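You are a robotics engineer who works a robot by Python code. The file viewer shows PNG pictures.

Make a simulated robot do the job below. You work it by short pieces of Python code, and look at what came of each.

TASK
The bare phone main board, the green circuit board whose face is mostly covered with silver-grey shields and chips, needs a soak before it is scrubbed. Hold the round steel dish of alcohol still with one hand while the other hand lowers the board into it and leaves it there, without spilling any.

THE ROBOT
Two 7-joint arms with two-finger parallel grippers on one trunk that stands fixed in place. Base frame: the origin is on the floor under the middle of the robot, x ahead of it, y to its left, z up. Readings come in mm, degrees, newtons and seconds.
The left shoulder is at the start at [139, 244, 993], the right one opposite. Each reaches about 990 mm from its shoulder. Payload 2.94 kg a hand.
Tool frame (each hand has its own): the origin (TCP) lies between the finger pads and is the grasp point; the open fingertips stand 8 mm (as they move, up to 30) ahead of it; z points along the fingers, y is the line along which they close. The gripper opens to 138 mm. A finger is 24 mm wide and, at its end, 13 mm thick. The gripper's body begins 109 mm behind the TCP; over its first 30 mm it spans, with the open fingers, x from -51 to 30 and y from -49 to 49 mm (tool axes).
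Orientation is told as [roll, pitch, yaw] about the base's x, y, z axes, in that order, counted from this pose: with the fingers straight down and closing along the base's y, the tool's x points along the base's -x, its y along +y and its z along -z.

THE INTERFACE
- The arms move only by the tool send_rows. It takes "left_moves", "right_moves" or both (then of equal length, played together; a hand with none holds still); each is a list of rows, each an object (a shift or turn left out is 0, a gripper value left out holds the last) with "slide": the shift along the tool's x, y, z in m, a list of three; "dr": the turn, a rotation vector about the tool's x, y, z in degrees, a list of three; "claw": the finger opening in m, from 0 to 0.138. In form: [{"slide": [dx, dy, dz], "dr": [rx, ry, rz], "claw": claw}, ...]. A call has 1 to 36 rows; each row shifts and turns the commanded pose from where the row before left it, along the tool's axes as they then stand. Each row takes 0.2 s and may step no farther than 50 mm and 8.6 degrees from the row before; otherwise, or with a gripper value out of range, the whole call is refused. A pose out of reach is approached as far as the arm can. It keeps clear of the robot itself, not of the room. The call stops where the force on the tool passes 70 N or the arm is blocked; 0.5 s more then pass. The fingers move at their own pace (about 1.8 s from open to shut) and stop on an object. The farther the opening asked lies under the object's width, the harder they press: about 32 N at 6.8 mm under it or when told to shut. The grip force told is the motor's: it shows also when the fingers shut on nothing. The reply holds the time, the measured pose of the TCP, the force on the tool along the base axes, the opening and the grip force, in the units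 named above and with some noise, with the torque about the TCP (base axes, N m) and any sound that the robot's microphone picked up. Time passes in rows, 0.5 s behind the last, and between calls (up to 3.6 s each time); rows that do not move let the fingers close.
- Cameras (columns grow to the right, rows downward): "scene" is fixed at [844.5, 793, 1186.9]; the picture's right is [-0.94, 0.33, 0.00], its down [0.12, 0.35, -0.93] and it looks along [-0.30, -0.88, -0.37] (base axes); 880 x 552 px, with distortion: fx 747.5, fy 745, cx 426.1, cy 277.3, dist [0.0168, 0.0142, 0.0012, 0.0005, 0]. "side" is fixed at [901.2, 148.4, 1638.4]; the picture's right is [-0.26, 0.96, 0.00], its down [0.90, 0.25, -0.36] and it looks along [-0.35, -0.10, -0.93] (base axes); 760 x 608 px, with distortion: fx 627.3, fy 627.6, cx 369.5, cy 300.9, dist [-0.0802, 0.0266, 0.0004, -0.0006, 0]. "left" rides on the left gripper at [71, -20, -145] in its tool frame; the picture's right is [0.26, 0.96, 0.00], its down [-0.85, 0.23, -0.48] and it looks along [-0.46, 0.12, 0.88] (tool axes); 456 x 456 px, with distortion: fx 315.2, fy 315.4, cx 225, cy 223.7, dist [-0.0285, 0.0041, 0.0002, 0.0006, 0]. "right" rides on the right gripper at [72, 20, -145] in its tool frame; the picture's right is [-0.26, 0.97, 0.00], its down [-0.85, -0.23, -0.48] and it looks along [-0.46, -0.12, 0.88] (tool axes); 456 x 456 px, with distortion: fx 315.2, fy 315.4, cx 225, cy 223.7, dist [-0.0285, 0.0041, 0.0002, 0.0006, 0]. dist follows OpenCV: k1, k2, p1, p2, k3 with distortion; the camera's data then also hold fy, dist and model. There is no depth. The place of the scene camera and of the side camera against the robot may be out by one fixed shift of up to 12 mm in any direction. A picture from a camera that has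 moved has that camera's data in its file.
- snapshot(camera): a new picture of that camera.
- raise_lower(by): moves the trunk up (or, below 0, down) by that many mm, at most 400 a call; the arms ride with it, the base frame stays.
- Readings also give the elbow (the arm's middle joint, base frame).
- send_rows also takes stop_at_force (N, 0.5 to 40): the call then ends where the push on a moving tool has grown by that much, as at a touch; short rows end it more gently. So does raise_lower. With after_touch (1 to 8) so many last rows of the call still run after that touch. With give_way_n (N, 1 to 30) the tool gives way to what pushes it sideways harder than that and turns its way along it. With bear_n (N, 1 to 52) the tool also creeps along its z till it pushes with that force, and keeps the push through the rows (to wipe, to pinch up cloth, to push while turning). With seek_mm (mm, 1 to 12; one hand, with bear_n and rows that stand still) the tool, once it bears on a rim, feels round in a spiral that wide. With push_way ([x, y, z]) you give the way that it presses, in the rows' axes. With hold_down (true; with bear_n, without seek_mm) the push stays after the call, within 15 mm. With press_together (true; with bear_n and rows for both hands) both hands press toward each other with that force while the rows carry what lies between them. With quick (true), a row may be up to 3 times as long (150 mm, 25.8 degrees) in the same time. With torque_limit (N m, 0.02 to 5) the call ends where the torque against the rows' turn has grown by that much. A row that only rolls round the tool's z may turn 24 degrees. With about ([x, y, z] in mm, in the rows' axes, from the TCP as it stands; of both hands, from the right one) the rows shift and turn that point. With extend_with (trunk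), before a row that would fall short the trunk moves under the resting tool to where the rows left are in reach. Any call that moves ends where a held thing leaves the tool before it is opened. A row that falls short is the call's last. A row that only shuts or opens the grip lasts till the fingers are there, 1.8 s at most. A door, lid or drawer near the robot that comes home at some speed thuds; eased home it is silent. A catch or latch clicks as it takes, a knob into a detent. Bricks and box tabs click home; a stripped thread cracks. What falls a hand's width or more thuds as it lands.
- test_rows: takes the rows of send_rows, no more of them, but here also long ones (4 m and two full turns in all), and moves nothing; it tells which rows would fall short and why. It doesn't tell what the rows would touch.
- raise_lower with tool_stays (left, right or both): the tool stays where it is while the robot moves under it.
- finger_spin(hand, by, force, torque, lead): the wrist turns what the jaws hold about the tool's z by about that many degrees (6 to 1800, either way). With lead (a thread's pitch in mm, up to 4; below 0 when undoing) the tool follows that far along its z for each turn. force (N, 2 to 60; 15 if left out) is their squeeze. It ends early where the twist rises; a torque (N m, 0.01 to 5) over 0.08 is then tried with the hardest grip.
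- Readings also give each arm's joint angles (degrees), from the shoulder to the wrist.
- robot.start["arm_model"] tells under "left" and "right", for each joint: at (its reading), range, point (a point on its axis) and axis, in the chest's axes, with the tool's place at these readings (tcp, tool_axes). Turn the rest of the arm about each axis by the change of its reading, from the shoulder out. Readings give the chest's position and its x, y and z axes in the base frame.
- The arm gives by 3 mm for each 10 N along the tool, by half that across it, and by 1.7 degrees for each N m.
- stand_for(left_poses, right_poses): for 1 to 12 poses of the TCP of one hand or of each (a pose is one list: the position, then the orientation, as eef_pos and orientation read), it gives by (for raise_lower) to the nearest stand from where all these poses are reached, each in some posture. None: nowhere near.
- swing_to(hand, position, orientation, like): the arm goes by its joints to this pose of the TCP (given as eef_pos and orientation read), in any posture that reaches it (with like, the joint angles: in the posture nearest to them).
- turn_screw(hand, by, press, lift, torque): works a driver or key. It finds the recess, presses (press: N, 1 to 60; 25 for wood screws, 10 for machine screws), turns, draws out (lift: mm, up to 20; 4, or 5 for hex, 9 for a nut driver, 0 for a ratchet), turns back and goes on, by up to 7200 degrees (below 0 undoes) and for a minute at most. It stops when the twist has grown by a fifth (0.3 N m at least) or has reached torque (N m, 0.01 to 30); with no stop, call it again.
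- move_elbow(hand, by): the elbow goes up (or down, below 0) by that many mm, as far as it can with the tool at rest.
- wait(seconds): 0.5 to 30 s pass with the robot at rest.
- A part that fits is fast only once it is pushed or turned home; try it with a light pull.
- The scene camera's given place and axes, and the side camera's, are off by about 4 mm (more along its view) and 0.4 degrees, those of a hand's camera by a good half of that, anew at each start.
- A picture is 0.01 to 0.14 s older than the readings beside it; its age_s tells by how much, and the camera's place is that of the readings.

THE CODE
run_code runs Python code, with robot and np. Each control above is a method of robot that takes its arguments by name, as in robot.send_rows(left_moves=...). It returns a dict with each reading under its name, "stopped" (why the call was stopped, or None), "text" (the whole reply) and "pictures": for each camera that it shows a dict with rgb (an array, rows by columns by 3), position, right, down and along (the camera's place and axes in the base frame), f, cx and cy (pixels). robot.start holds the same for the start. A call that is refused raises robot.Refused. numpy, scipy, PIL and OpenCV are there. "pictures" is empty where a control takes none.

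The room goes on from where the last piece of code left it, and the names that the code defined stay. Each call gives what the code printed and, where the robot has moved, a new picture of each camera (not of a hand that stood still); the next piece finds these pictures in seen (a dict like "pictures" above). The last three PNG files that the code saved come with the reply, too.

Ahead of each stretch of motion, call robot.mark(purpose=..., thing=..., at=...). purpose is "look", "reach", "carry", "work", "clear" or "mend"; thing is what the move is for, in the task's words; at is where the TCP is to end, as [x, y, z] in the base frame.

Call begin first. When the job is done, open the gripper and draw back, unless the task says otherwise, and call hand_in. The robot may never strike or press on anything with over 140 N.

Request:
begin()

```text
The code runs in /workdir/runs/start0.
time: 0.0
left_eef_pos: [565.4, 402.1, 952.9]
left_orientation: [0.0, 0.0, 0.0]
left_contact_force: [0.3, -0.1, 0.6]
left_wrist_torque: [0.0, 0.0, 0.01]
left_opening: 138.0
left_gripper_force: 0.0
left_joint angles: [76.2, 88.6, -25.8, 113.1, 110.1, -115.2, 50.4]
left_elbow: [295.6, 581.2, 1050.2]
right_eef_pos: [641.6, -238.1, 1057.3]
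right_orientation: [0.1, -0.1, 0.0]
right_contact_force: [0.1, -0.5, 1.0]
right_wrist_torque: [0.06, -0.03, -0.01]
right_opening: 138.0
right_gripper_force: 0.1
right_joint angles: [119.0, 67.9, -60.8, 93.2, 115.0, -115.2, 60.1]
right_elbow: [404.8, -457.9, 1155.5]
trunk travel left (down, up): [-159.0, 575.0]
chest position: [94.8, 0.2, 988.0]
chest axes: [[0.9647, 0.0, -0.2635], [0.0, 1.0, -0.0001], [0.2635, 0.0001, 0.9647]]
at 0 s; pictures: scene, right, left, side
```

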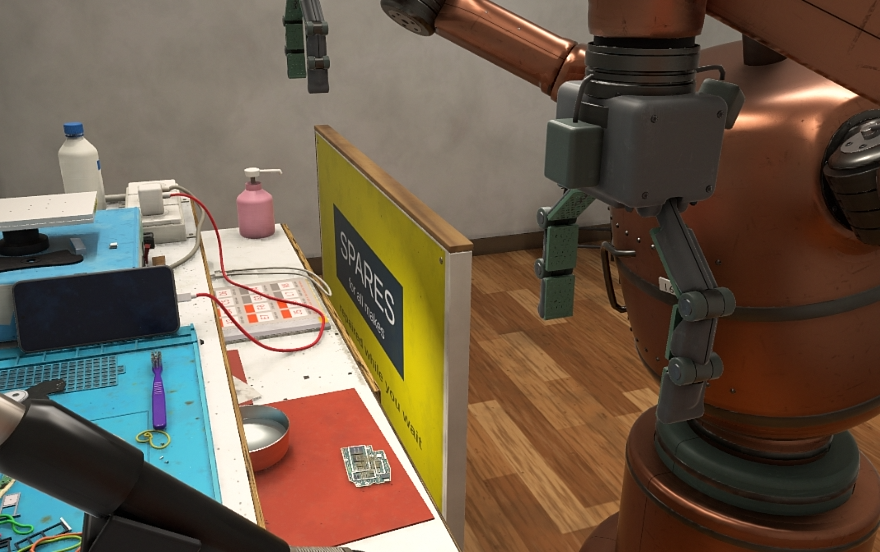

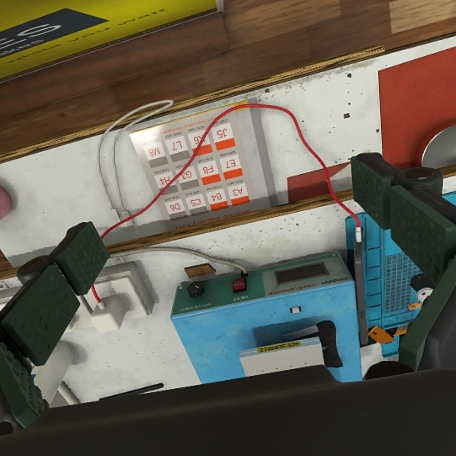

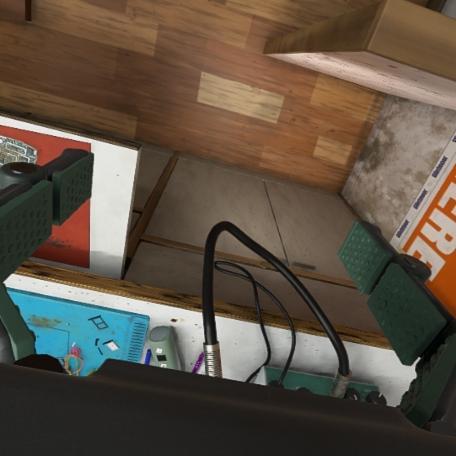

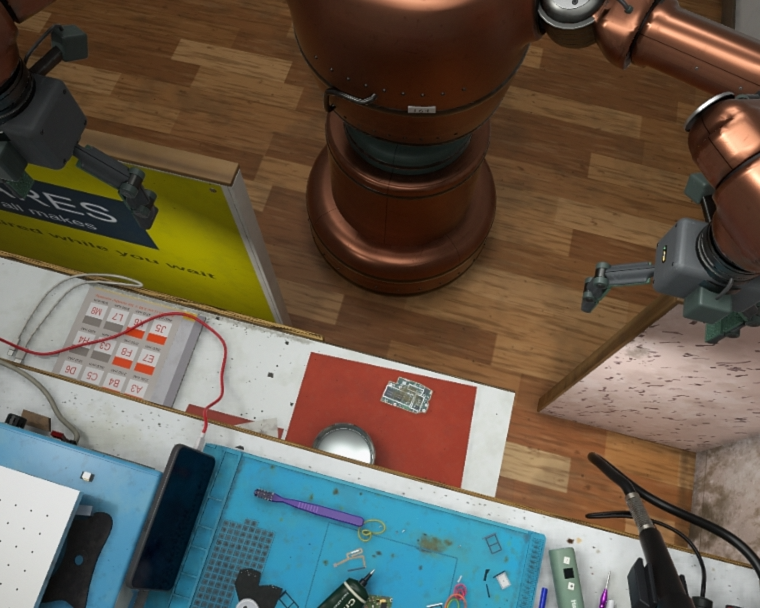

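```python
import numpy as np, cv2, json
from PIL import Image
S=robot.start
print(S.keys())
P=S['pictures']
for k,v in P.items():
    print(k,{a:(b if a!='rgb' else b.shape) for a,b in v.items()})
print(json.dumps(S['arm_model'],default=lambda x: np.array(x).tolist()))
def crop(p,box,s,name):
    im=Image.fromarray(np.asarray(p['rgb']).astype(np.uint8)).crop(box)
    im=im.resize((im.width*s,im.height*s),Image.BICUBIC); im.save(name)
crop(P['scene'],(200,370,470,552),4,'a.png')
crop(P['side'],(280,340,520,510),5,'b.png')
```

```text
dict_keys(['stopped', 'text', 'time', 'left_eef_pos', 'left_orientation', 'left_contact_force', 'left_wrist_torque', 'left_opening', 'left_gripper_force', 'left_joint angles', 'left_elbow', 'right_eef_pos', 'right_orientation', 'right_contact_force', 'right_wrist_torque', 'right_opening', 'right_gripper_force', 'right_joint angles', 'right_elbow', 'trunk travel left (down, up)', 'chest position', 'chest axes', 'pictures', 'arm_model'])
scene {'position': array([ 844.5,  793. , 1186.9]), 'right': array([-0.9448,  0.3278,  0.    ]), 'down': array([ 0.1224,  0.3528, -0.9277]), 'along': array([-0.3041, -0.8764, -0.3734]), 'f': 747.5, 'cx': 426.1, 'cy': 277.3, 'fy': 745.0, 'dist': array([0.0168, 0.0142, 0.0012, 0.0005, 0.    ]), 'model': 'radial', 'age_s': 0.108, 'rgb': (552, 880, 3)}
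right {'position': array([ 571.2, -219.3, 1202.6]), 'right': array([ 2.619e-01,  9.651e-01, -3.000e-04]), 'down': array([ 0.8489, -0.2302,  0.4758]), 'along': array([ 0.4592, -0.1248, -0.8795]), 'f': 315.2, 'cx': 225.0, 'cy': 223.7, 'fy': 315.4, 'dist': array([-0.0285,  0.0041,  0.0002,  0.0006,  0.    ]), 'model': 'radial', 'age_s': 0.106, 'rgb': (456, 456, 3)}
left {'position': array([ 493.3,  383.5, 1099.3]), 'right': array([-2.626e-01,  9.649e-01,  4.000e-04]), 'down': array([0.849 , 0.2308, 0.4754]), 'along': array([ 0.4586,  0.1252, -0.8798]), 'f': 315.2, 'cx': 225.0, 'cy': 223.7, 'fy': 315.4, 'dist': array([-0.0285,  0.0041,  0.0002,  0.0006,  0.    ]), 'model': 'radial', 'age_s': 0.129, 'rgb': (456, 456, 3)}
side {'position': array([ 901.2,  148.4, 1638.4]), 'right': array([-0.2647,  0.9643,  0.    ]), 'down': array([ 0.8989,  0.2468, -0.3619]), 'along': array([-0.349 , -0.0958, -0.9322]), 'f': 627.3, 'cx': 369.5, 'cy': 300.9, 'fy': 627.6, 'dist': array([-0.0802,  0.0266,  0.0004, -0.0006,  0.    ]), 'model': 'radial', 'age_s': 0.135, 'rgb': (608, 760, 3)}
{"left": {"at": [76.22, 88.63, -25.85, 113.13, 110.12, -115.17, 50.44], "range": [[-66.0, 170.0], [-23.0, 147.0], [-147.0, 147.0], [2.0, 144.0], [-164.0, 164.0], [-115.0, 115.0], [-172.0, 172.0]], "point": [[19.5, 174.8, 0.1], [40.7, 243.8, 16.0], [75.4, 348.1, 39.4], [175.9, 579.8, 116.1], [241.8, 525.2, 193.0], [394.9, 403.1, 338.4], [409.4, 403.1, 285.4]], "axis": [[0.0002, -0.9553, -0.2956], [0.2377, -0.2871, 0.9279], [-0.309, -0.928, -0.208], [0.7251, -0.0884, -0.683], [-0.4445, 0.6974, -0.5622], [-0.7433, -0.6375, -0.203], [-0.2634, 0.0, 0.9647]], "slides": [false, false, false, false, false, false, false], "tcp": [462.6, 403.1, 90.5], "tool_axes": [[-0.9647, -0.0007, -0.2634], [-0.0007, 1.0, -0.0001], [0.2634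, 0.0, -0.9647]]}, "right": {"at": [119.03, 67.93, -60.76, 93.16, 114.97, -115.16, 60.14], "range": [[-66.0, 170.0], [-23.0, 147.0], [-147.0, 147.0], [2.0, 144.0], [-164.0, 164.0], [-115.0, 115.0], [-172.0, 172.0]], "point": [[19.5, -175.1, 0.0], [38.6, -239.4, 31.0], [100.7, -312.3, 89.7], [256.9, -458.6, 244.3], [310.7, -391.0, 320.3], [441.3, -239.1, 459.5], [455.8, -239.1, 406.4]], "axis": [[-0.0001, -0.9554, 0.2954], [0.4856, -0.2583, -0.8352], [0.5531, -0.6491, 0.5223], [-0.7544, -0.1242, 0.6446], [0.3225, 0.7852, 0.5287], [0.8368, -0.4976, 0.2285], [0.2633, -0.0002, -0.9647]], "slides": [false, false, false, false, false, false, false], "tcp": [509.0, -239.1, 211.6], "tool_axes": [[-0.9647, -0.0004, -0.2633], [-0.0004, 1.0, -0.0003], [0.2633, -0.0002, -0.9647]]}}
at 0 s; pictures: a.png, b.png
```

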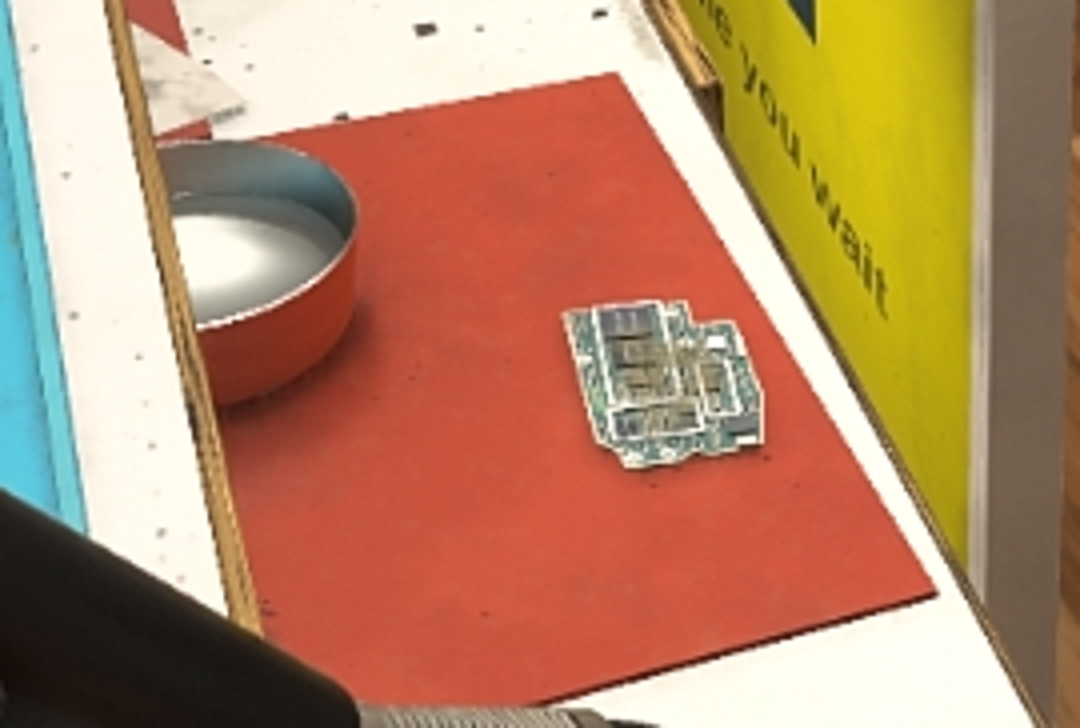

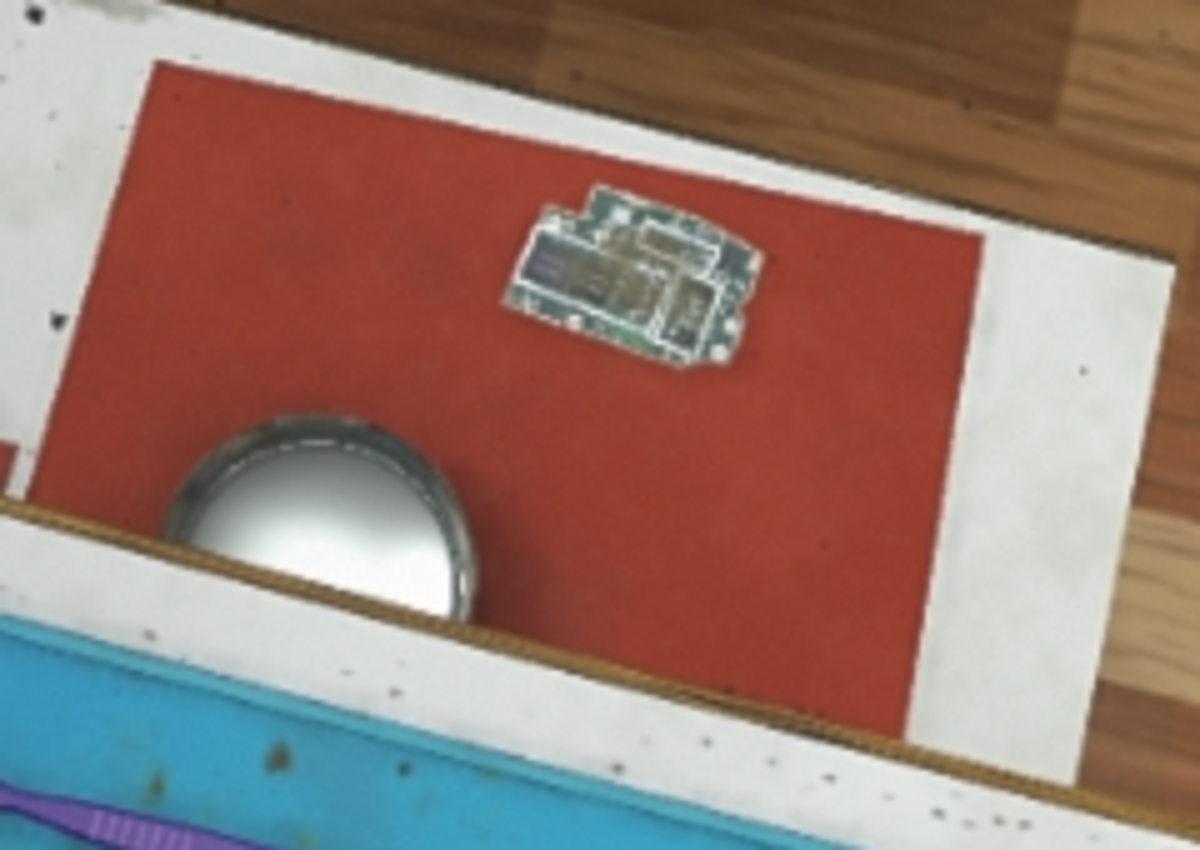

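```python
def K(p): return np.array([[p['f'],0,p['cx']],[0,p.get('fy',p['f']),p['cy']],[0,0,1.]])
def Rc(p):
    R=np.array([p['right'],p['down'],p['along']],float)
    u,s,vt=np.linalg.svd(R); return u@vt
def ray(p,uv):
    n=cv2.undistortPoints(np.array([[uv]],float),K(p),np.array(p['dist'],float))[0,0]
    d=Rc(p).T@np.array([n[0],n[1],1.]); return np.array(p['position'],float),d/np.linalg.norm(d)
def proj(p,X):
    X=np.atleast_2d(np.array(X,float)); Xc=(X-p['position'])@Rc(p).T
    uv,_=cv2.projectPoints(Xc,np.zeros(3),np.zeros(3),K(p),np.array(p['dist'],float)); return uv[:,0]
def tri(*obs):
    A=np.zeros((3,3));b=np.zeros(3);rs=[]
    for p,uv in obs:
        o,d=ray(p,uv);M=np.eye(3)-np.outer(d,d);A+=M;b+=M@o;rs.append((o,M))
    X=np.linalg.solve(A,b); return X.round(1),[round(float(np.linalg.norm(M@(X-o))),1) for o,M in rs]
def onz(p,uv,z):
    o,d=ray(p,uv); return o+d*(z-o[2])/d[2]
np.set_printoptions(suppress=True,precision=2)
sc,sd=P['scene'],P['side']
A=lambda x,y:(200+(x+.5)/4-.5,370+(y+.5)/4-.5)
B=lambda x,y:(280+(x+.5)/5-.5,340+(y+.5)/5-.5)
print('mat corner R',tri((sc,A(617,72)),(sd,B(155,61))))
print('mat corner L',tri((sc,A(938,594)),(sd,B(985,236))))
print('board c1',tri((sc,A(562,313)),(sd,B(502,302))))
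print('board c2',tri((sc,A(764,442)),(sd,B(764,254))))
print('board c3',tri((sc,A(734,322)),(sd,B(595,185))))
print('board c4',tri((sc,A(686,302)),(sd,B(546,207))))
print('board c5',tri((sc,A(627,468)),(sd,B(728,364))))
print('spot',tri((sc,A(342,117)),(sd,B(58,321))))
print('spot2',tri((sc,A(600,13)),(sd,B(35,14))))
print('sign top',tri((sc,(450,247)),(sd,(231,184))), tri((sc,(472,244)),(sd,(239,164))))
print('brush end',tri((sc,(159,429)),(sd,(364,523))))
print('brush head',tri((sc,(156,353)),(sd,(256,493))))
print('blue mat corner',tri((sc,(194,326)),(sd,(214,444))))
crop(P['scene'],(0,0,880,552),2,'a.png')
crop(P['right'],(0,0,456,456),3,'b.png')
crop(P['left'],(0,0,456,456),3,'c.png')
```

```text
mat corner R (array([659.5, -12.9, 706.4]), [1.7, 1.7])
mat corner L (array([645.1, 246.6, 703.4]), [1.8, 1.8])
board c1 (array([704.9, 110.1, 707.7]), [2.3, 2.3])
board c2 (array([669.4, 182.7, 707.8]), [1.8, 1.8])
board c3 (array([661.7, 128. , 706.4]), [1.8, 1.8])
board c4 (array([672.1, 115.4, 706.9]), [1.5, 1.5])
board c5 (array([704.7, 180.1, 706.8]), [2.0, 2.0])
spot (array([744.9, -17.2, 704.6]), [1.9, 1.9])
spot2 (array([654.8, -53.8, 705.2]), [1.9, 1.9])
sign top (array([ 463.6, -192.5,  811.4]), [1.1, 1.1]) (array([ 427.4, -192.7,  812.3]), [1.7, 1.7])
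brush end (array([883. , 135.7, 786.6]), [2.3, 2.3])
brush head (array([884. ,  -9.3, 796. ]), [1.4, 1.4])
blue mat corner (array([839.5, -86.1, 787.8]), [2.1, 2.1])
at 0 s; pictures: a.png, b.png, c.png
```

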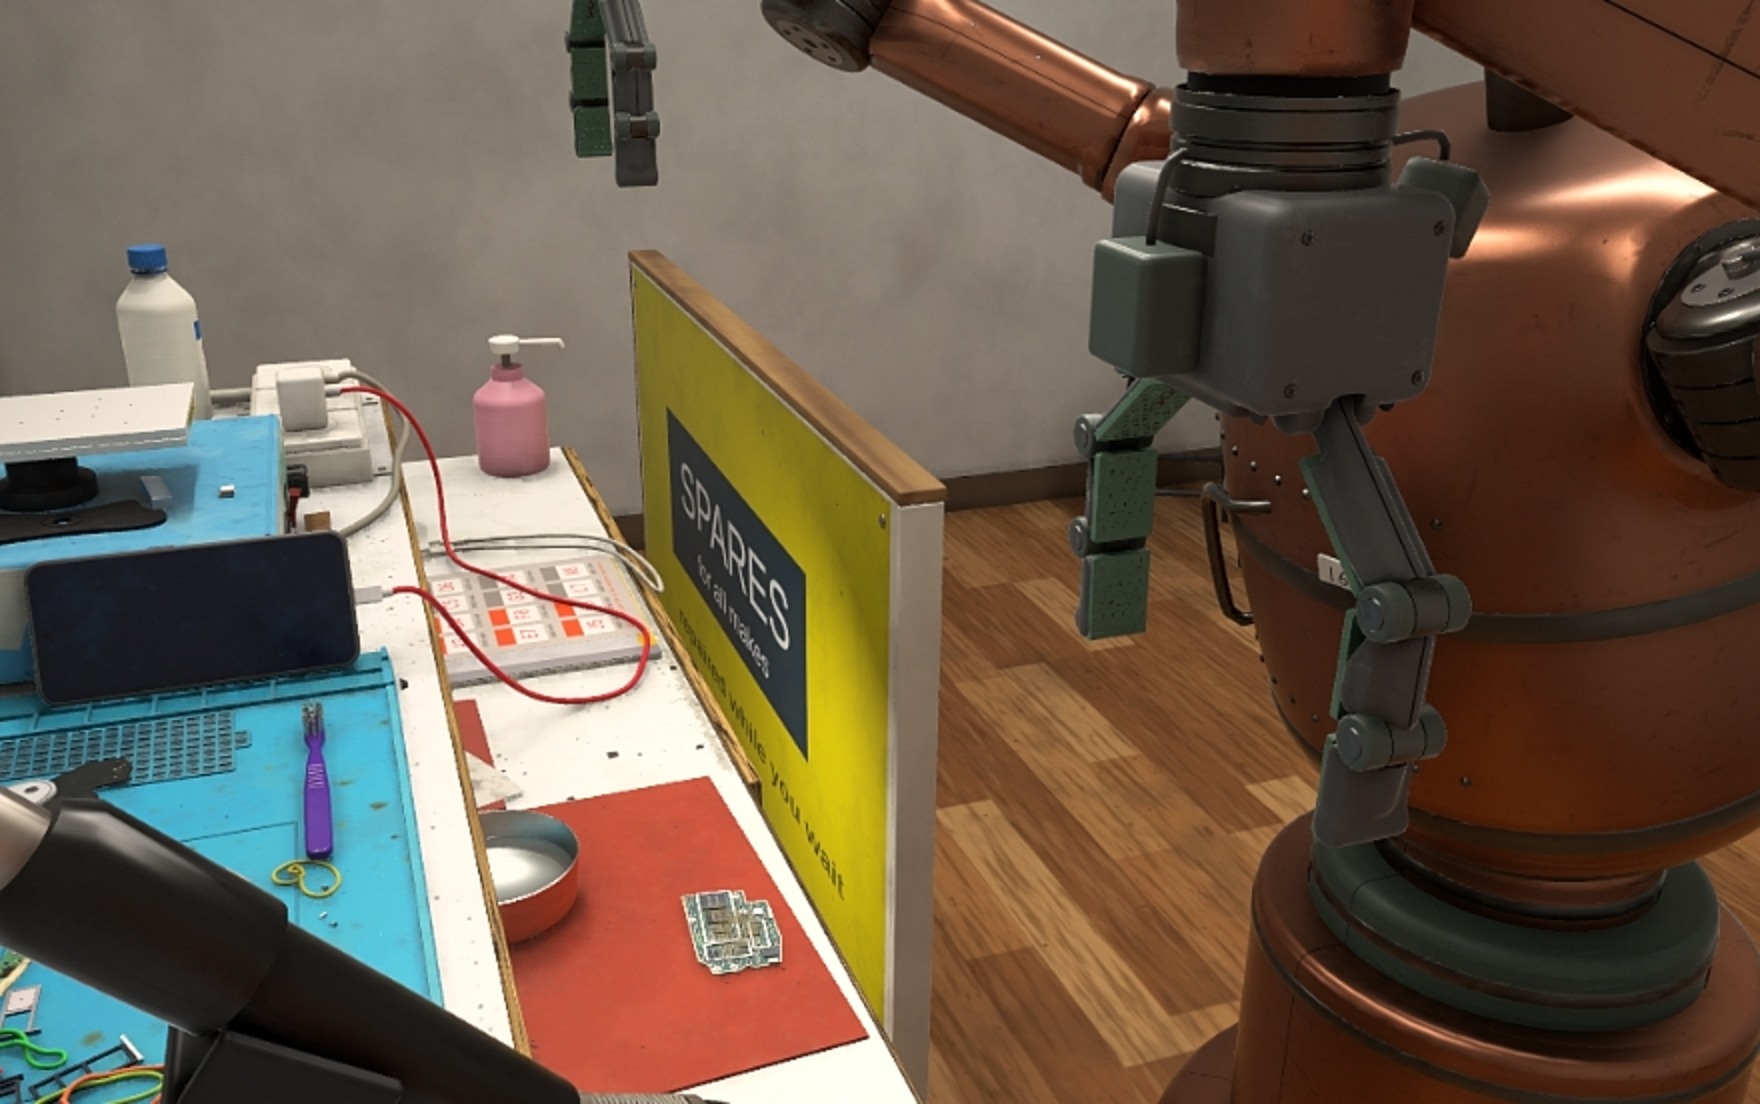

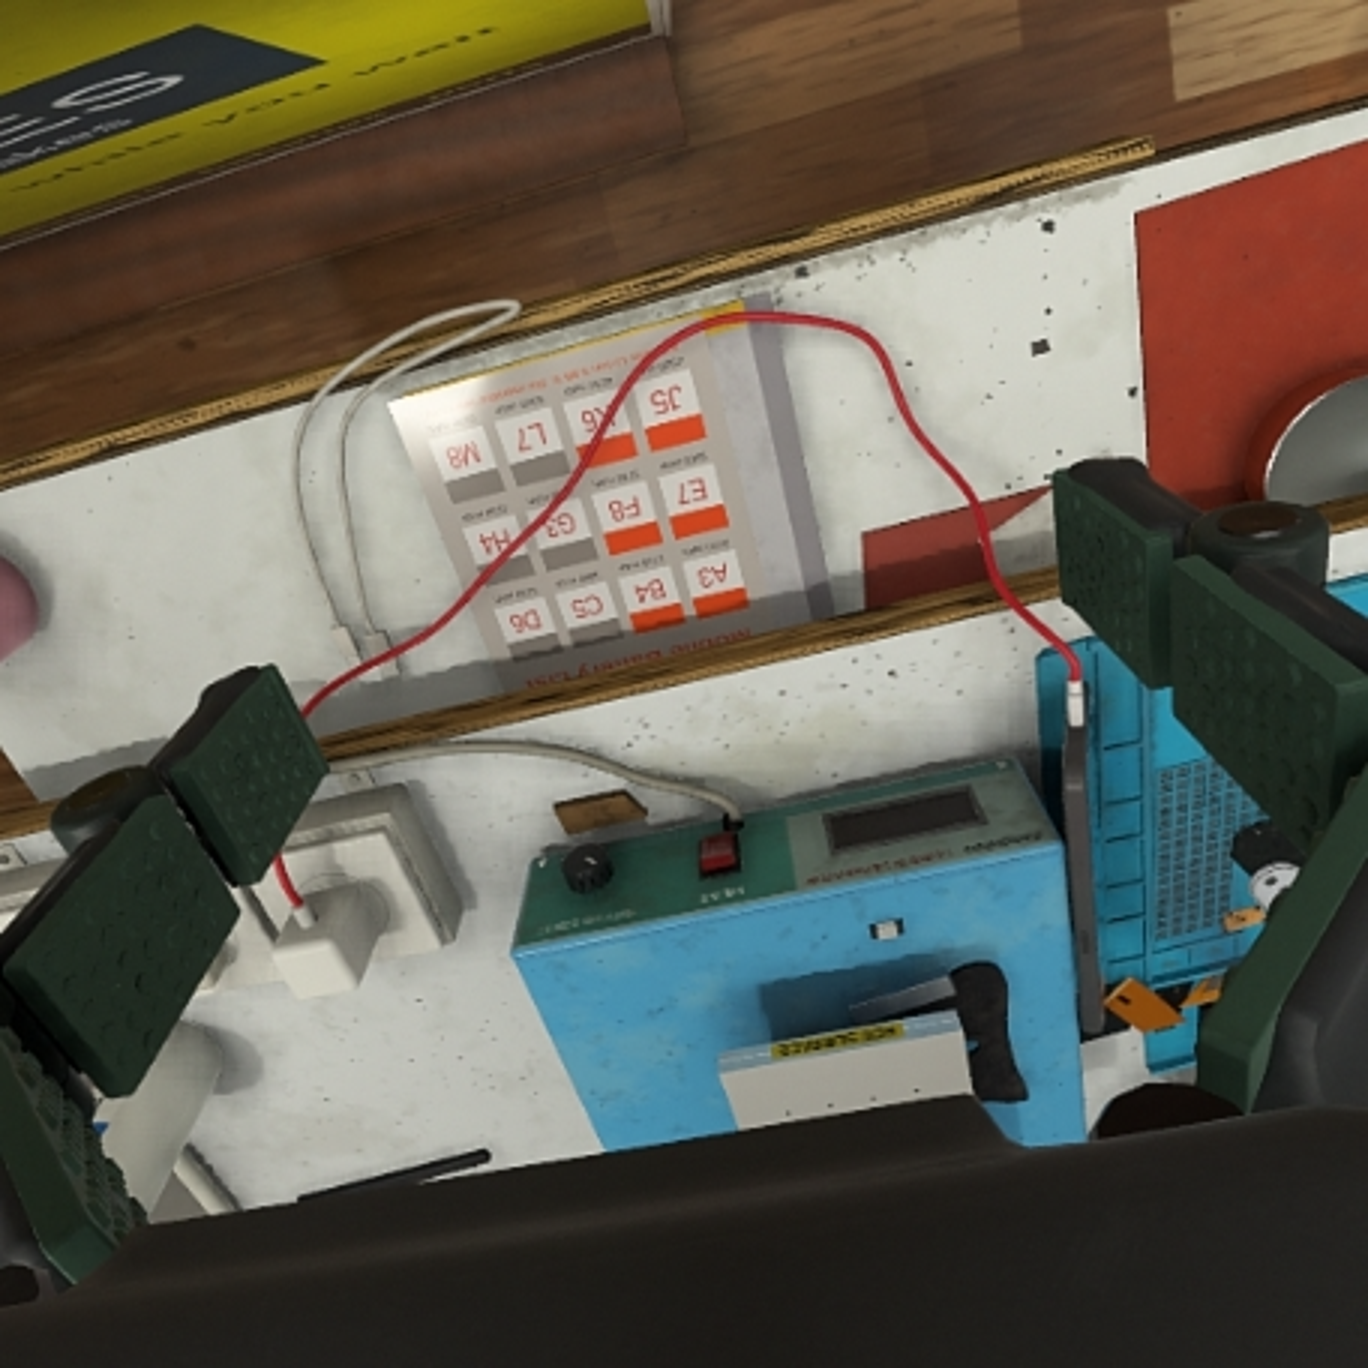

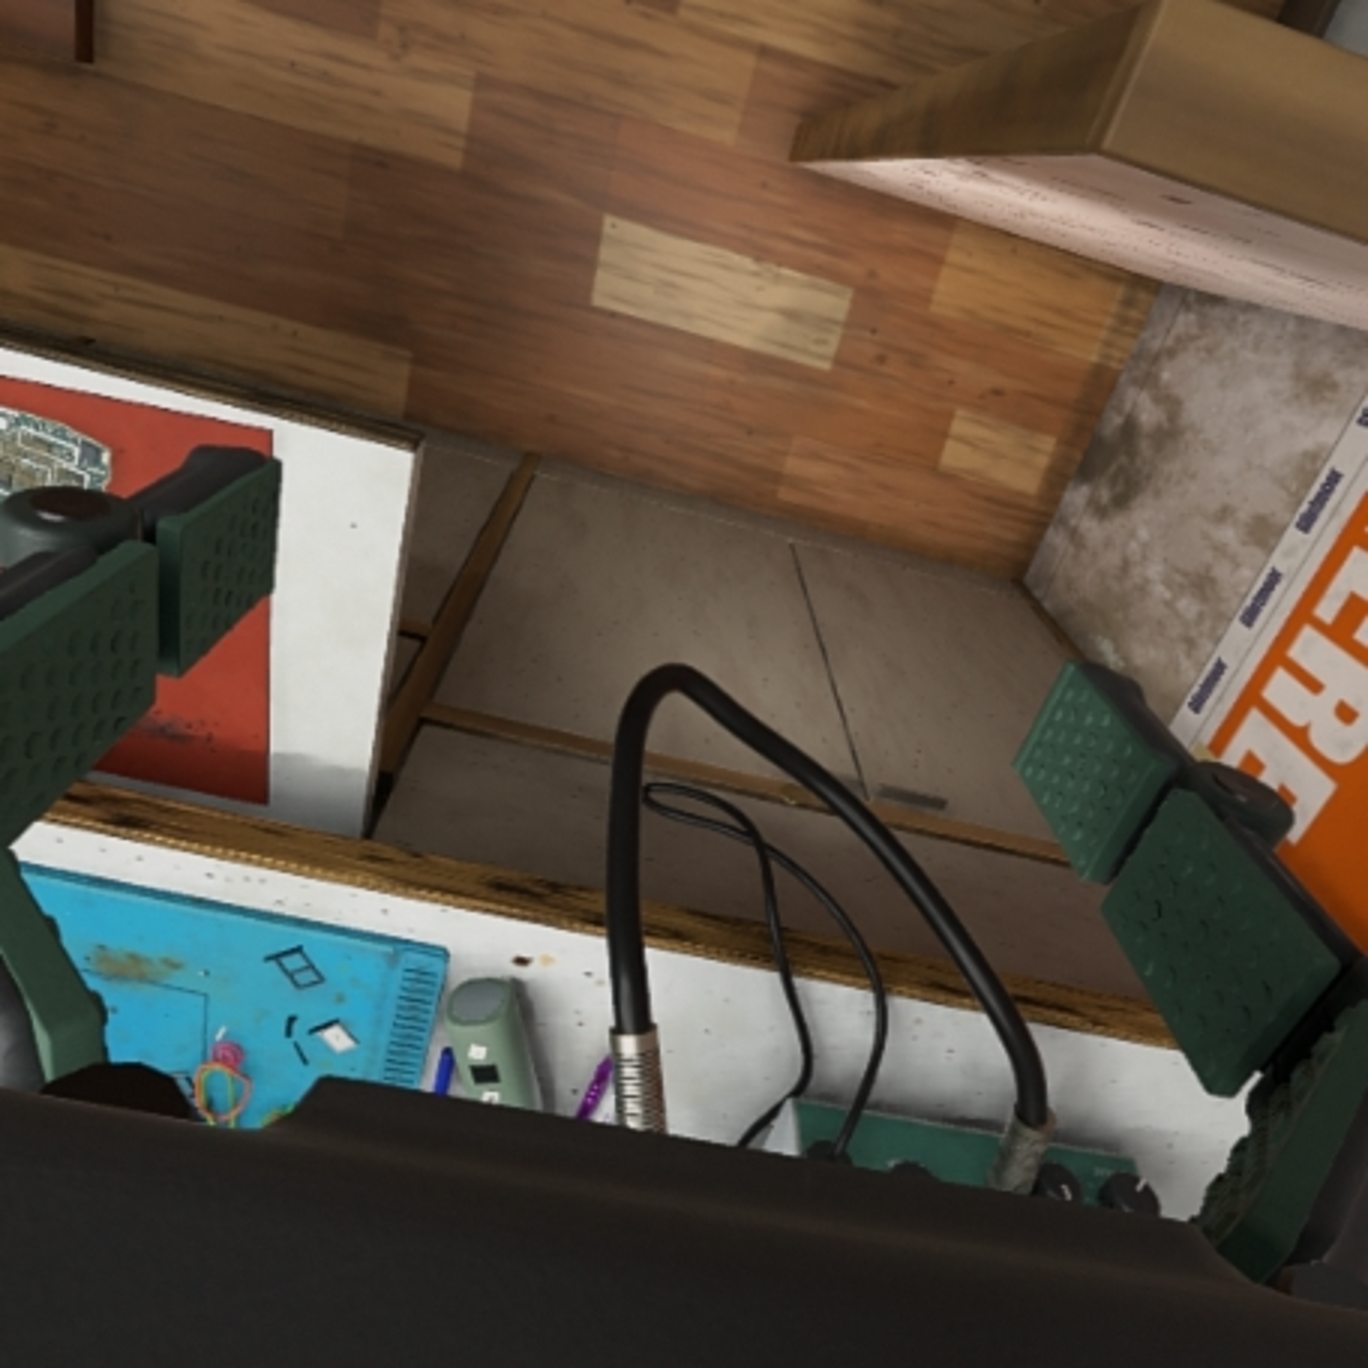

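```python
def snap(cam,n=6):
    ims=[];ps=[]
    for i in range(n):
        r=robot.snapshot(camera=cam)
        p=r['pictures'][cam]; ims.append(np.asarray(p['rgb'],float)); ps.append(p)
    q=dict(p); q['rgb']=np.mean(ims,0)
    for k in ('position','right','down','along'): q[k]=np.mean([x[k] for x in ps],0)
    return q
P0={c:snap(c,5) for c in ('scene','side','left','right')}
r=robot.snapshot(camera='side'); print(r['text'])
def crop(p,box,s,name,pts=None,grid=None,gamma=1):
    a=np.asarray(p['rgb'],float)
    a=255*(a/255)**gamma
    im=Image.fromarray(a.clip(0,255).astype(np.uint8)).crop(box)
    im=np.array(im.resize((im.width*s,im.height*s),Image.BICUBIC))
    if pts is not None:
        for col,pp in pts:
            for u,v in np.atleast_2d(pp):
                if abs(u)<5000 and abs(v)<5000: cv2.circle(im,(int(round((u-box[0]+.5)*s-.5)),int(round((v-box[1]+.5)*s-.5))),2,col,-1)
    Image.fromarray(im).save(name)
    return lambda x,y:(box[0]+(x+.5)/s-.5,box[1]+(y+.5)/s-.5)
A=crop(P0['scene'],(220,390,310,480),12,'a.png')
B=crop(P0['side'],(300,410,390,480),12,'b.png')
C=crop(P0['right'],(366,100,456,190),12,'c.png')
```

```text
taken
at 0 s; pictures: a.png, b.png, c.png
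```

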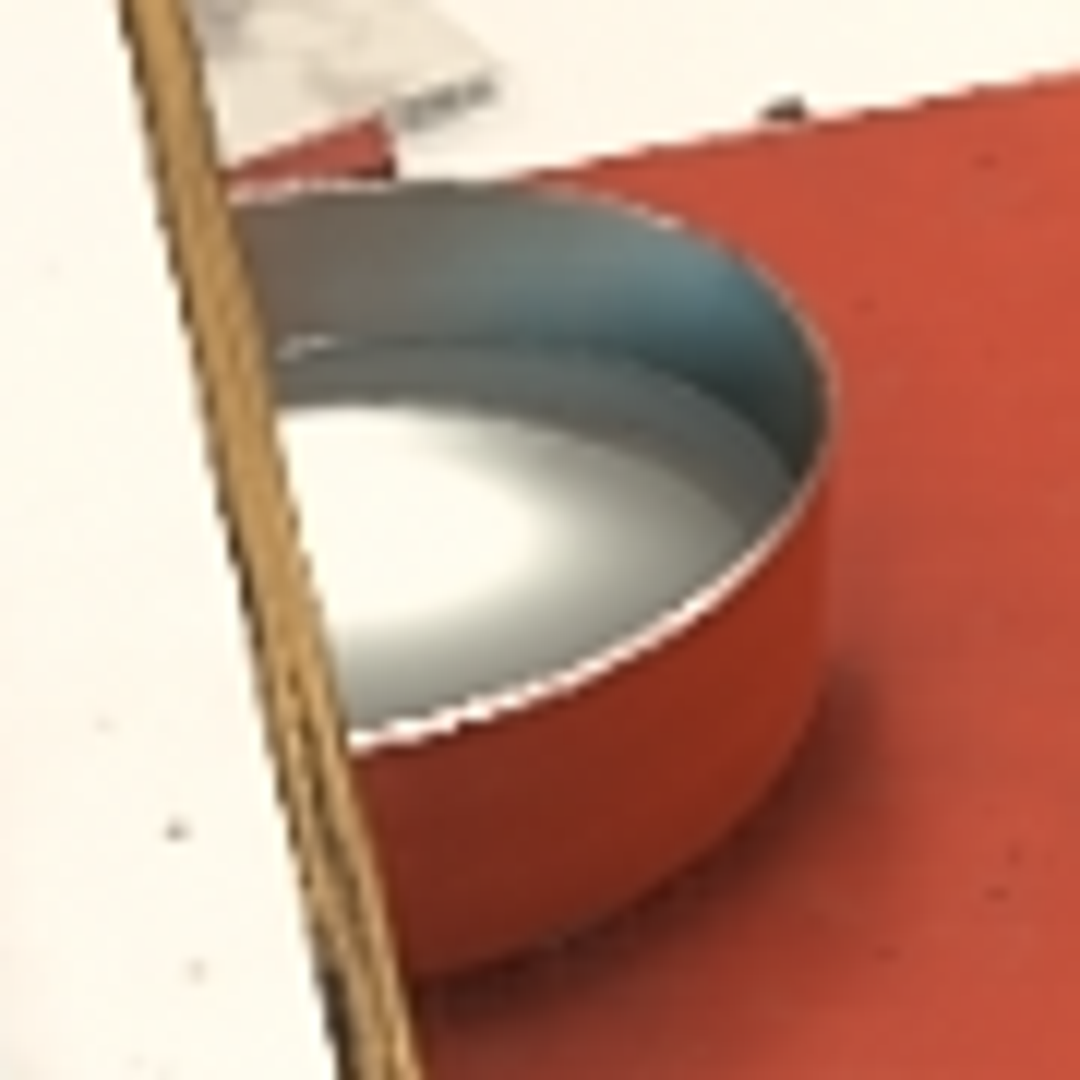

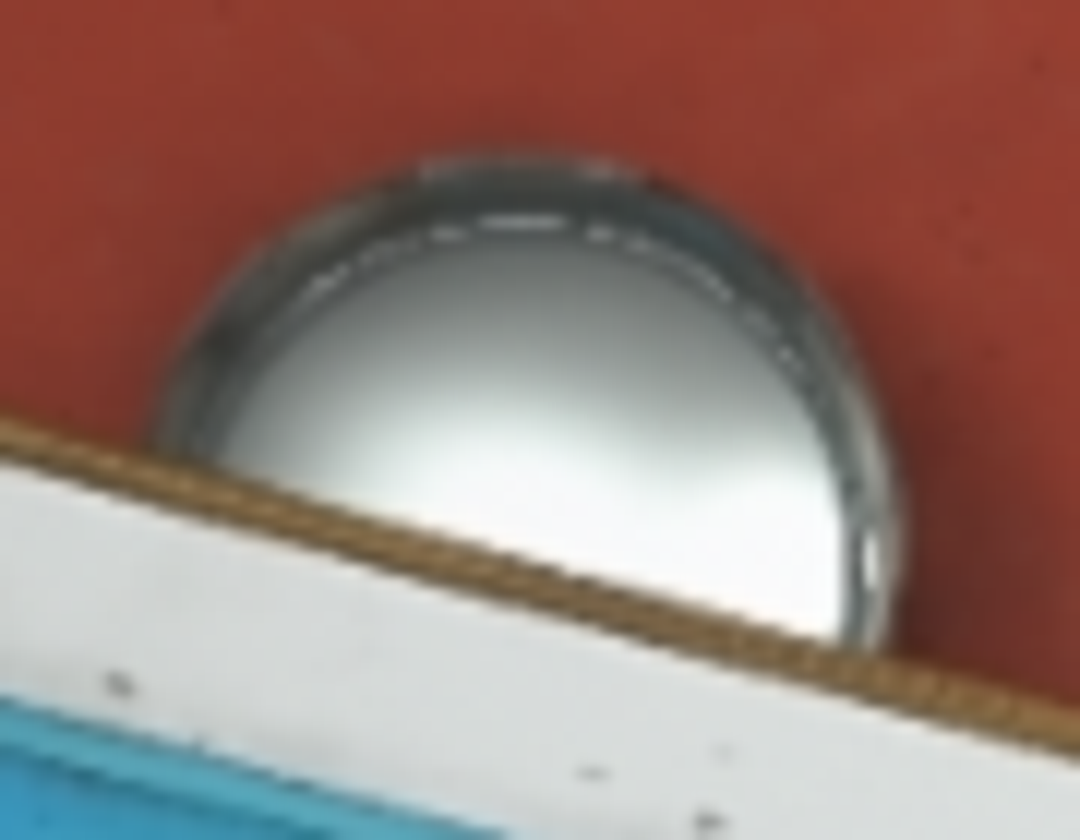

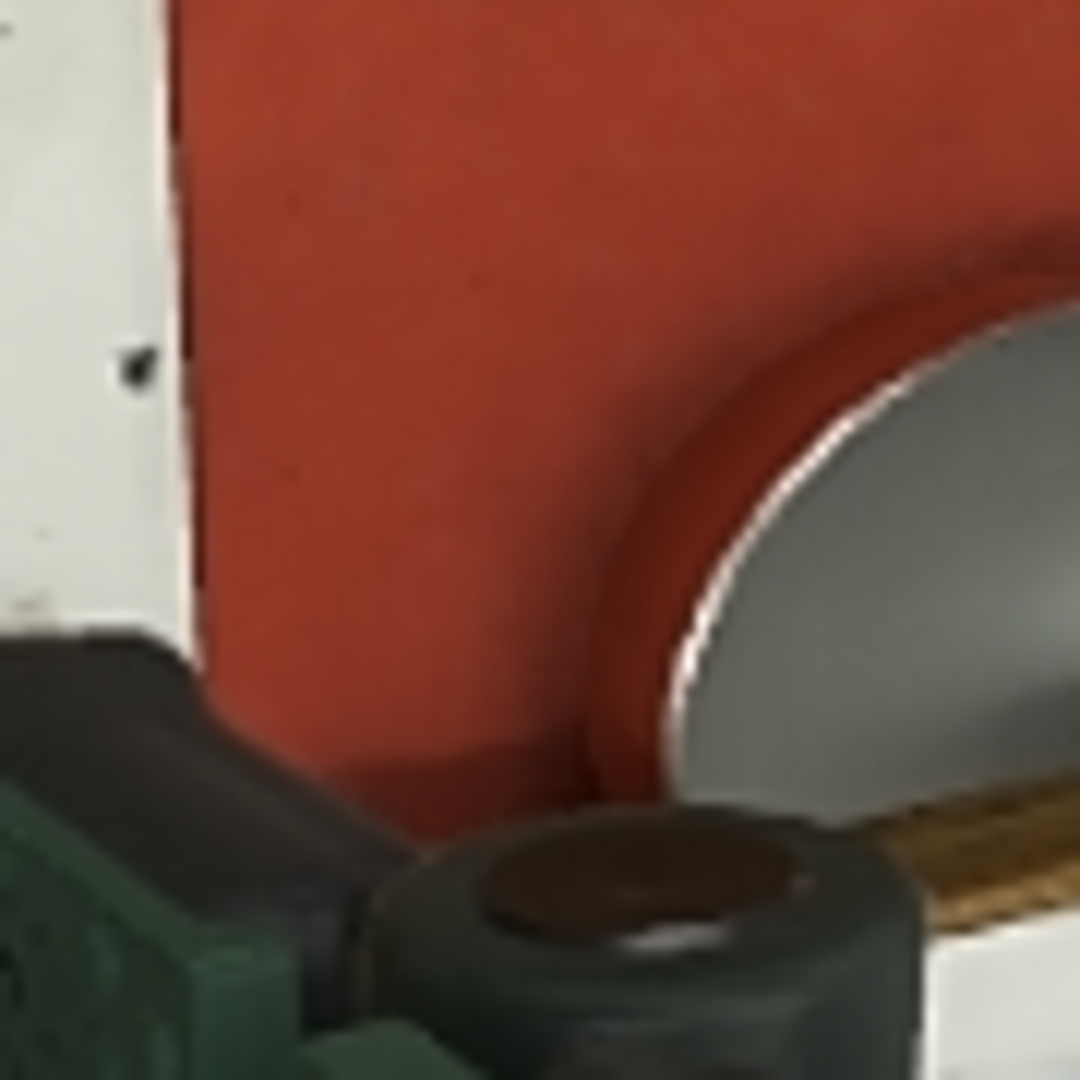

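```python
from scipy.optimize import least_squares
from scipy.spatial.transform import Rotation as Rot
A4=lambda x,y:(200+(x+.5)/4-.5,370+(y+.5)/4-.5)
B5=lambda x,y:(280+(x+.5)/5-.5,340+(y+.5)/5-.5)
F3=lambda x,y:((x+.5)/3-.5,(y+.5)/3-.5)
F2=lambda x,y:((x+.5)/2-.5,(y+.5)/2-.5)
obs={
'matR':{'scene':A4(617,72),'side':B5(155,61),'right':F3(1137,213)},
'matL':{'scene':A4(938,593),'side':B5(985,236),'left':F3(272,431)},
'spot':{'scene':A(785,110),'side':B5(58,321),'right':C(137,368)},
'spot2':{'scene':A4(600,13),'side':B5(35,14),'right':F3(1048,226)},
'spot3':{'scene':A4(425,30),'side':(272.5,375),'right':F3(1040,347)},
'shelfcorner':{'side':B5(1175,266),'left':F3(414,450)},
'spot4':{'side':B5(1083,371),'left':F3(353,525)},
'bspot':{'scene':A(176,830),'side':B(120,684)},
'bluecornerL':{'side':(545,535),'left':F3(447,947)},
'chip':{'scene':F2(227,490),'side':(87,477),'right':F3(886,929)},
'bc2':{'scene':A4(764,442),'side':B5(764,254),'left':F3(110,452)},
}
def adj(p,d):
    q=dict(p); q['position']=np.array(p['position'])+d[:3]
    R=Rc(p)@Rot.from_rotvec(np.radians(d[3:])).as_matrix().T
    q['right'],q['down'],q['along']=R; return q
cams=['scene','side','left','right']
names=list(obs)
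X0=np.array([tri(*[(P0[c],uv) for c,uv in obs[n].items()])[0] for n in names])
for n in names: print(n,tri(*[(P0[c],uv) for c,uv in obs[n].items()]))
def res(x):
    D=x[:24].reshape(4,6); sh=x[24:27]; X=x[27:].reshape(-1,3); r=[]
    Q={c:adj(P0[c],D[i]+(np.r_[sh,0,0,0] if i<2 else 0)) for i,c in enumerate(cams)}
    for n,Xi in zip(names,X):
        for c,uv in obs[n].items(): r+=list((proj(Q[c],Xi)[0]-uv)/0.5)
    for i in range(4): r+=list(D[i,:3]/(3 if i<2 else 1.5))+list(D[i,3:]/(0.25 if i<2 else 0.15))
    r+=list(sh/6)
    return np.array(r)
s=least_squares(res,np.r_[np.zeros(27),X0.ravel()],loss='soft_l1')
print(s.x[:24].reshape(4,6),s.x[24:27],s.cost)
for n,X in zip(names,s.x[27:].reshape(-1,3)): print(n,X)
Q={c:adj(P0[c],s.x[:24].reshape(4,6)[i]+(np.r_[s.x[24:27],0,0,0] if i<2 else 0)) for i,c in enumerate(cams)}
rim={'scene':[A(*p) for p in [(240,195),(330,183),(450,178),(570,192),(670,222),(760,276),(815,350),(831,420),(800,505),(745,570),(690,612),(580,675),(480,710),(360,741)]],
'side':[B(*p) for p in [(160,430),(200,335),(270,250),(350,200),(440,168),(520,158),(605,169),(700,205),(790,280),(860,385),(895,490),(897,560),(880,640)]],
'right':[C(*p) for p in [(675,770),(678,700),(705,615),(760,520),(830,440),(900,385),(1000,332),(1070,305)]]}
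def fitc(rim,Q,x0):
    def rr(x): return [np.linalg.norm(onz(Q[c],uv,x[2])[:2]-x[:2])-x[3] for c in rim for uv in rim[c]]
    f=least_squares(rr,x0); return f.x,np.abs(f.fun).max(),f.fun.std()
print('rim',fitc(rim,Q,[790,60,740,45]))
cx,cy,cz,cr=fitc(rim,Q,[790,60,740,45])[0]
def fitzr(o):
    def rr(x): return [np.linalg.norm(onz(Q[c],uv,x[0])[:2]-[cx,cy])-x[1] for c in o for uv in o[c]]
    f=least_squares(rr,[715,42]); return f.x,f.fun.std()
print('liquid',fitzr({'scene':[A(*p) for p in [(300,348),(450,340),(600,357),(700,392),(780,470)]],'side':[B(*p) for p in [(320,285),(445,233),(520,221),(600,233),(715,287),(790,353),(870,560)]]}))
print('bottom outer',fitzr({'scene':[A(*p) for p in [(430,980),(560,935),(680,860),(770,770),(822,660)]],'right':[C(*p) for p in [(590,700),(610,560),(690,420),(820,315),(950,265)]]}))
print('floor',fitzr({'scene':[A(*p) for p in [(300,408),(450,405),(600,435),(690,480),(740,535)]],'side':[B(*p) for p in [(225,450),(300,330),(520,238),(760,345),(835,480),(843,600)]]}))
# bench edge lines (top white edge / lower brown edge)
def fitline(o):
    def rr(x): 
        r=[]
        for c in o:
            for uv in o[c]:
                og,d=ray(Q[c],uv); l=np.array([x[2],1,0]); n=np.cross(d,l); n/=np.linalg.norm(n)
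                r.append(n@(np.array([x[0],60,x[1]])-og))
        return r
    f=least_squares(rr,[815,785,0]); return f.x.round(4).tolist(),f.fun
print('white edge',fitline({'scene':[A(120,10),A(330,1060),F2(385,400)],'side':[B(10,462),B(1070,765),B5(1190,835)],'right':[C(930,940),C(1070,908),F3(600,700)],'left':[F3(60,822),F3(600,928),F3(1150,1045)]}))
print('brown outer (top views)',fitline({'scene':[A(190,10),A(420,1060)],'side':[B(10,415),B(1070,712),B5(1190,812)]}))
print('brown lower',fitline({'right':[C(870,820),C(1070,770),F3(600,665)],'left':[F3(80,783),F3(360,838),F3(600,885)]}))
```

```text
matR (array([655.2, -13.2, 704.1]), [5.8, 1.9, 7.6])
matL (array([640.7, 243.8, 697.3]), [5.0, 3.8, 5.3])
spot (array([741.3, -17.8, 701.6]), [5.9, 1.1, 6.9])
spot2 (array([650.4, -54.5, 702.5]), [6.1, 1.7, 7.6])
spot3 (array([706.5, -61.3, 701.4]), [6.8, 2.2, 7.1])
shelfcorner (array([631.8, 304.5, 689.8]), [3.1, 3.1])
spot4 (array([672.1, 283. , 692.9]), [3.0, 3.0])
bspot (array([818.6,  32. , 666. ]), [2.3, 2.3])
bluecornerL (array([833.2, 366.8, 773.1]), [2.0, 2.0])
chip (array([ 923.4, -206.2,  858.3]), [6.3, 1.8, 6.0])
bc2 (array([665.6, 179.2, 702.3]), [4.6, 3.9, 5.1])
[[-0.57 -0.48 -0.34  0.17  0.29 -0.15]
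 [-0.71 -0.17  0.65  0.07 -0.02 -0.2 ]
 [ 0.31  0.25 -0.27  0.04 -0.01 -0.  ]
 [ 0.01 -0.09  0.2  -0.1  -0.03  0.16]] [-9.11 -2.84  1.22] 19.36273802680637
matR [647.14 -13.47 706.26]
matL [633.43 245.97 704.05]
spot [732.82 -18.62 704.  ]
spot2 [642.38 -54.7  704.67]
spot3 [698.36 -62.44 704.02]
shelfcorner [626.84 304.67 700.7 ]
spot4 [666.45 283.46 702.75]
bspot [802.55  27.8  663.27]
bluecornerL [825.24 365.77 779.95]
chip [ 912.84 -206.17  861.41]
bc2 [657.85 181.83 708.21]
rim (array([788.88,  79.29, 735.87,  45.37]), np.float64(1.2088200524851516), np.float64(0.5152482507955325))
liquid (array([721.35,  41.06]), np.float64(0.6080656699996712))
bottom outer (array([708.67,  43.05]), np.float64(0.8530777592409665))
floor (array([715.15,  39.  ]), np.float64(0.7383809420450451))
white edge ([800.1449, 778.0836, 0.0024], array([-0.97, -0.92,  1.07,  0.29, -0.37,  1.93, -1.59, -1.63,  0.1 ,
        0.11,  2.84, -0.58]))
brown outer (top views) ([851.3043, 1276.9961, -0.0091], array([-0.13,  0.17,  0.34, -0.29, -0.09]))
brown lower ([797.7289, 749.5469, 0.0072], array([-0.99, -0.5 ,  1.36, -2.48,  0.23,  2.37]))
at 0 s; pictures: none, as the robot has not moved
```

```python
R0=np.diag([-1.,1,-1])
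def Rtool(o): return Rot.from_euler('xyz',o,degrees=True).as_matrix()@R0
def ori(R): return Rot.from_matrix(R@R0.T).as_euler('xyz',degrees=True)
pL=np.array(S['left_eef_pos']);RL=Rtool(S['left_orientation'])
pts=np.array([[sx*12,sy*y,8] for sx in(-1,1) for sy in (-1,1) for y in (69,82)])
W=pL+pts@RL.T
A=crop(Q['scene'],(520,170,760,440),5,'a.png',pts=[((255,0,0),proj(Q['scene'],W))],gamma=.7)
B=crop(Q['side'],(570,160,760,360),6,'b.png',pts=[((255,0,0),proj(Q['side'],W))],gamma=.7)
C=crop(Q['left'],(0,0,456,456),3,'c.png',pts=[((255,0,0),proj(Q['left'],W))],gamma=.6)
```

```text
at 0 s; pictures: a.png, b.png, c.png
```

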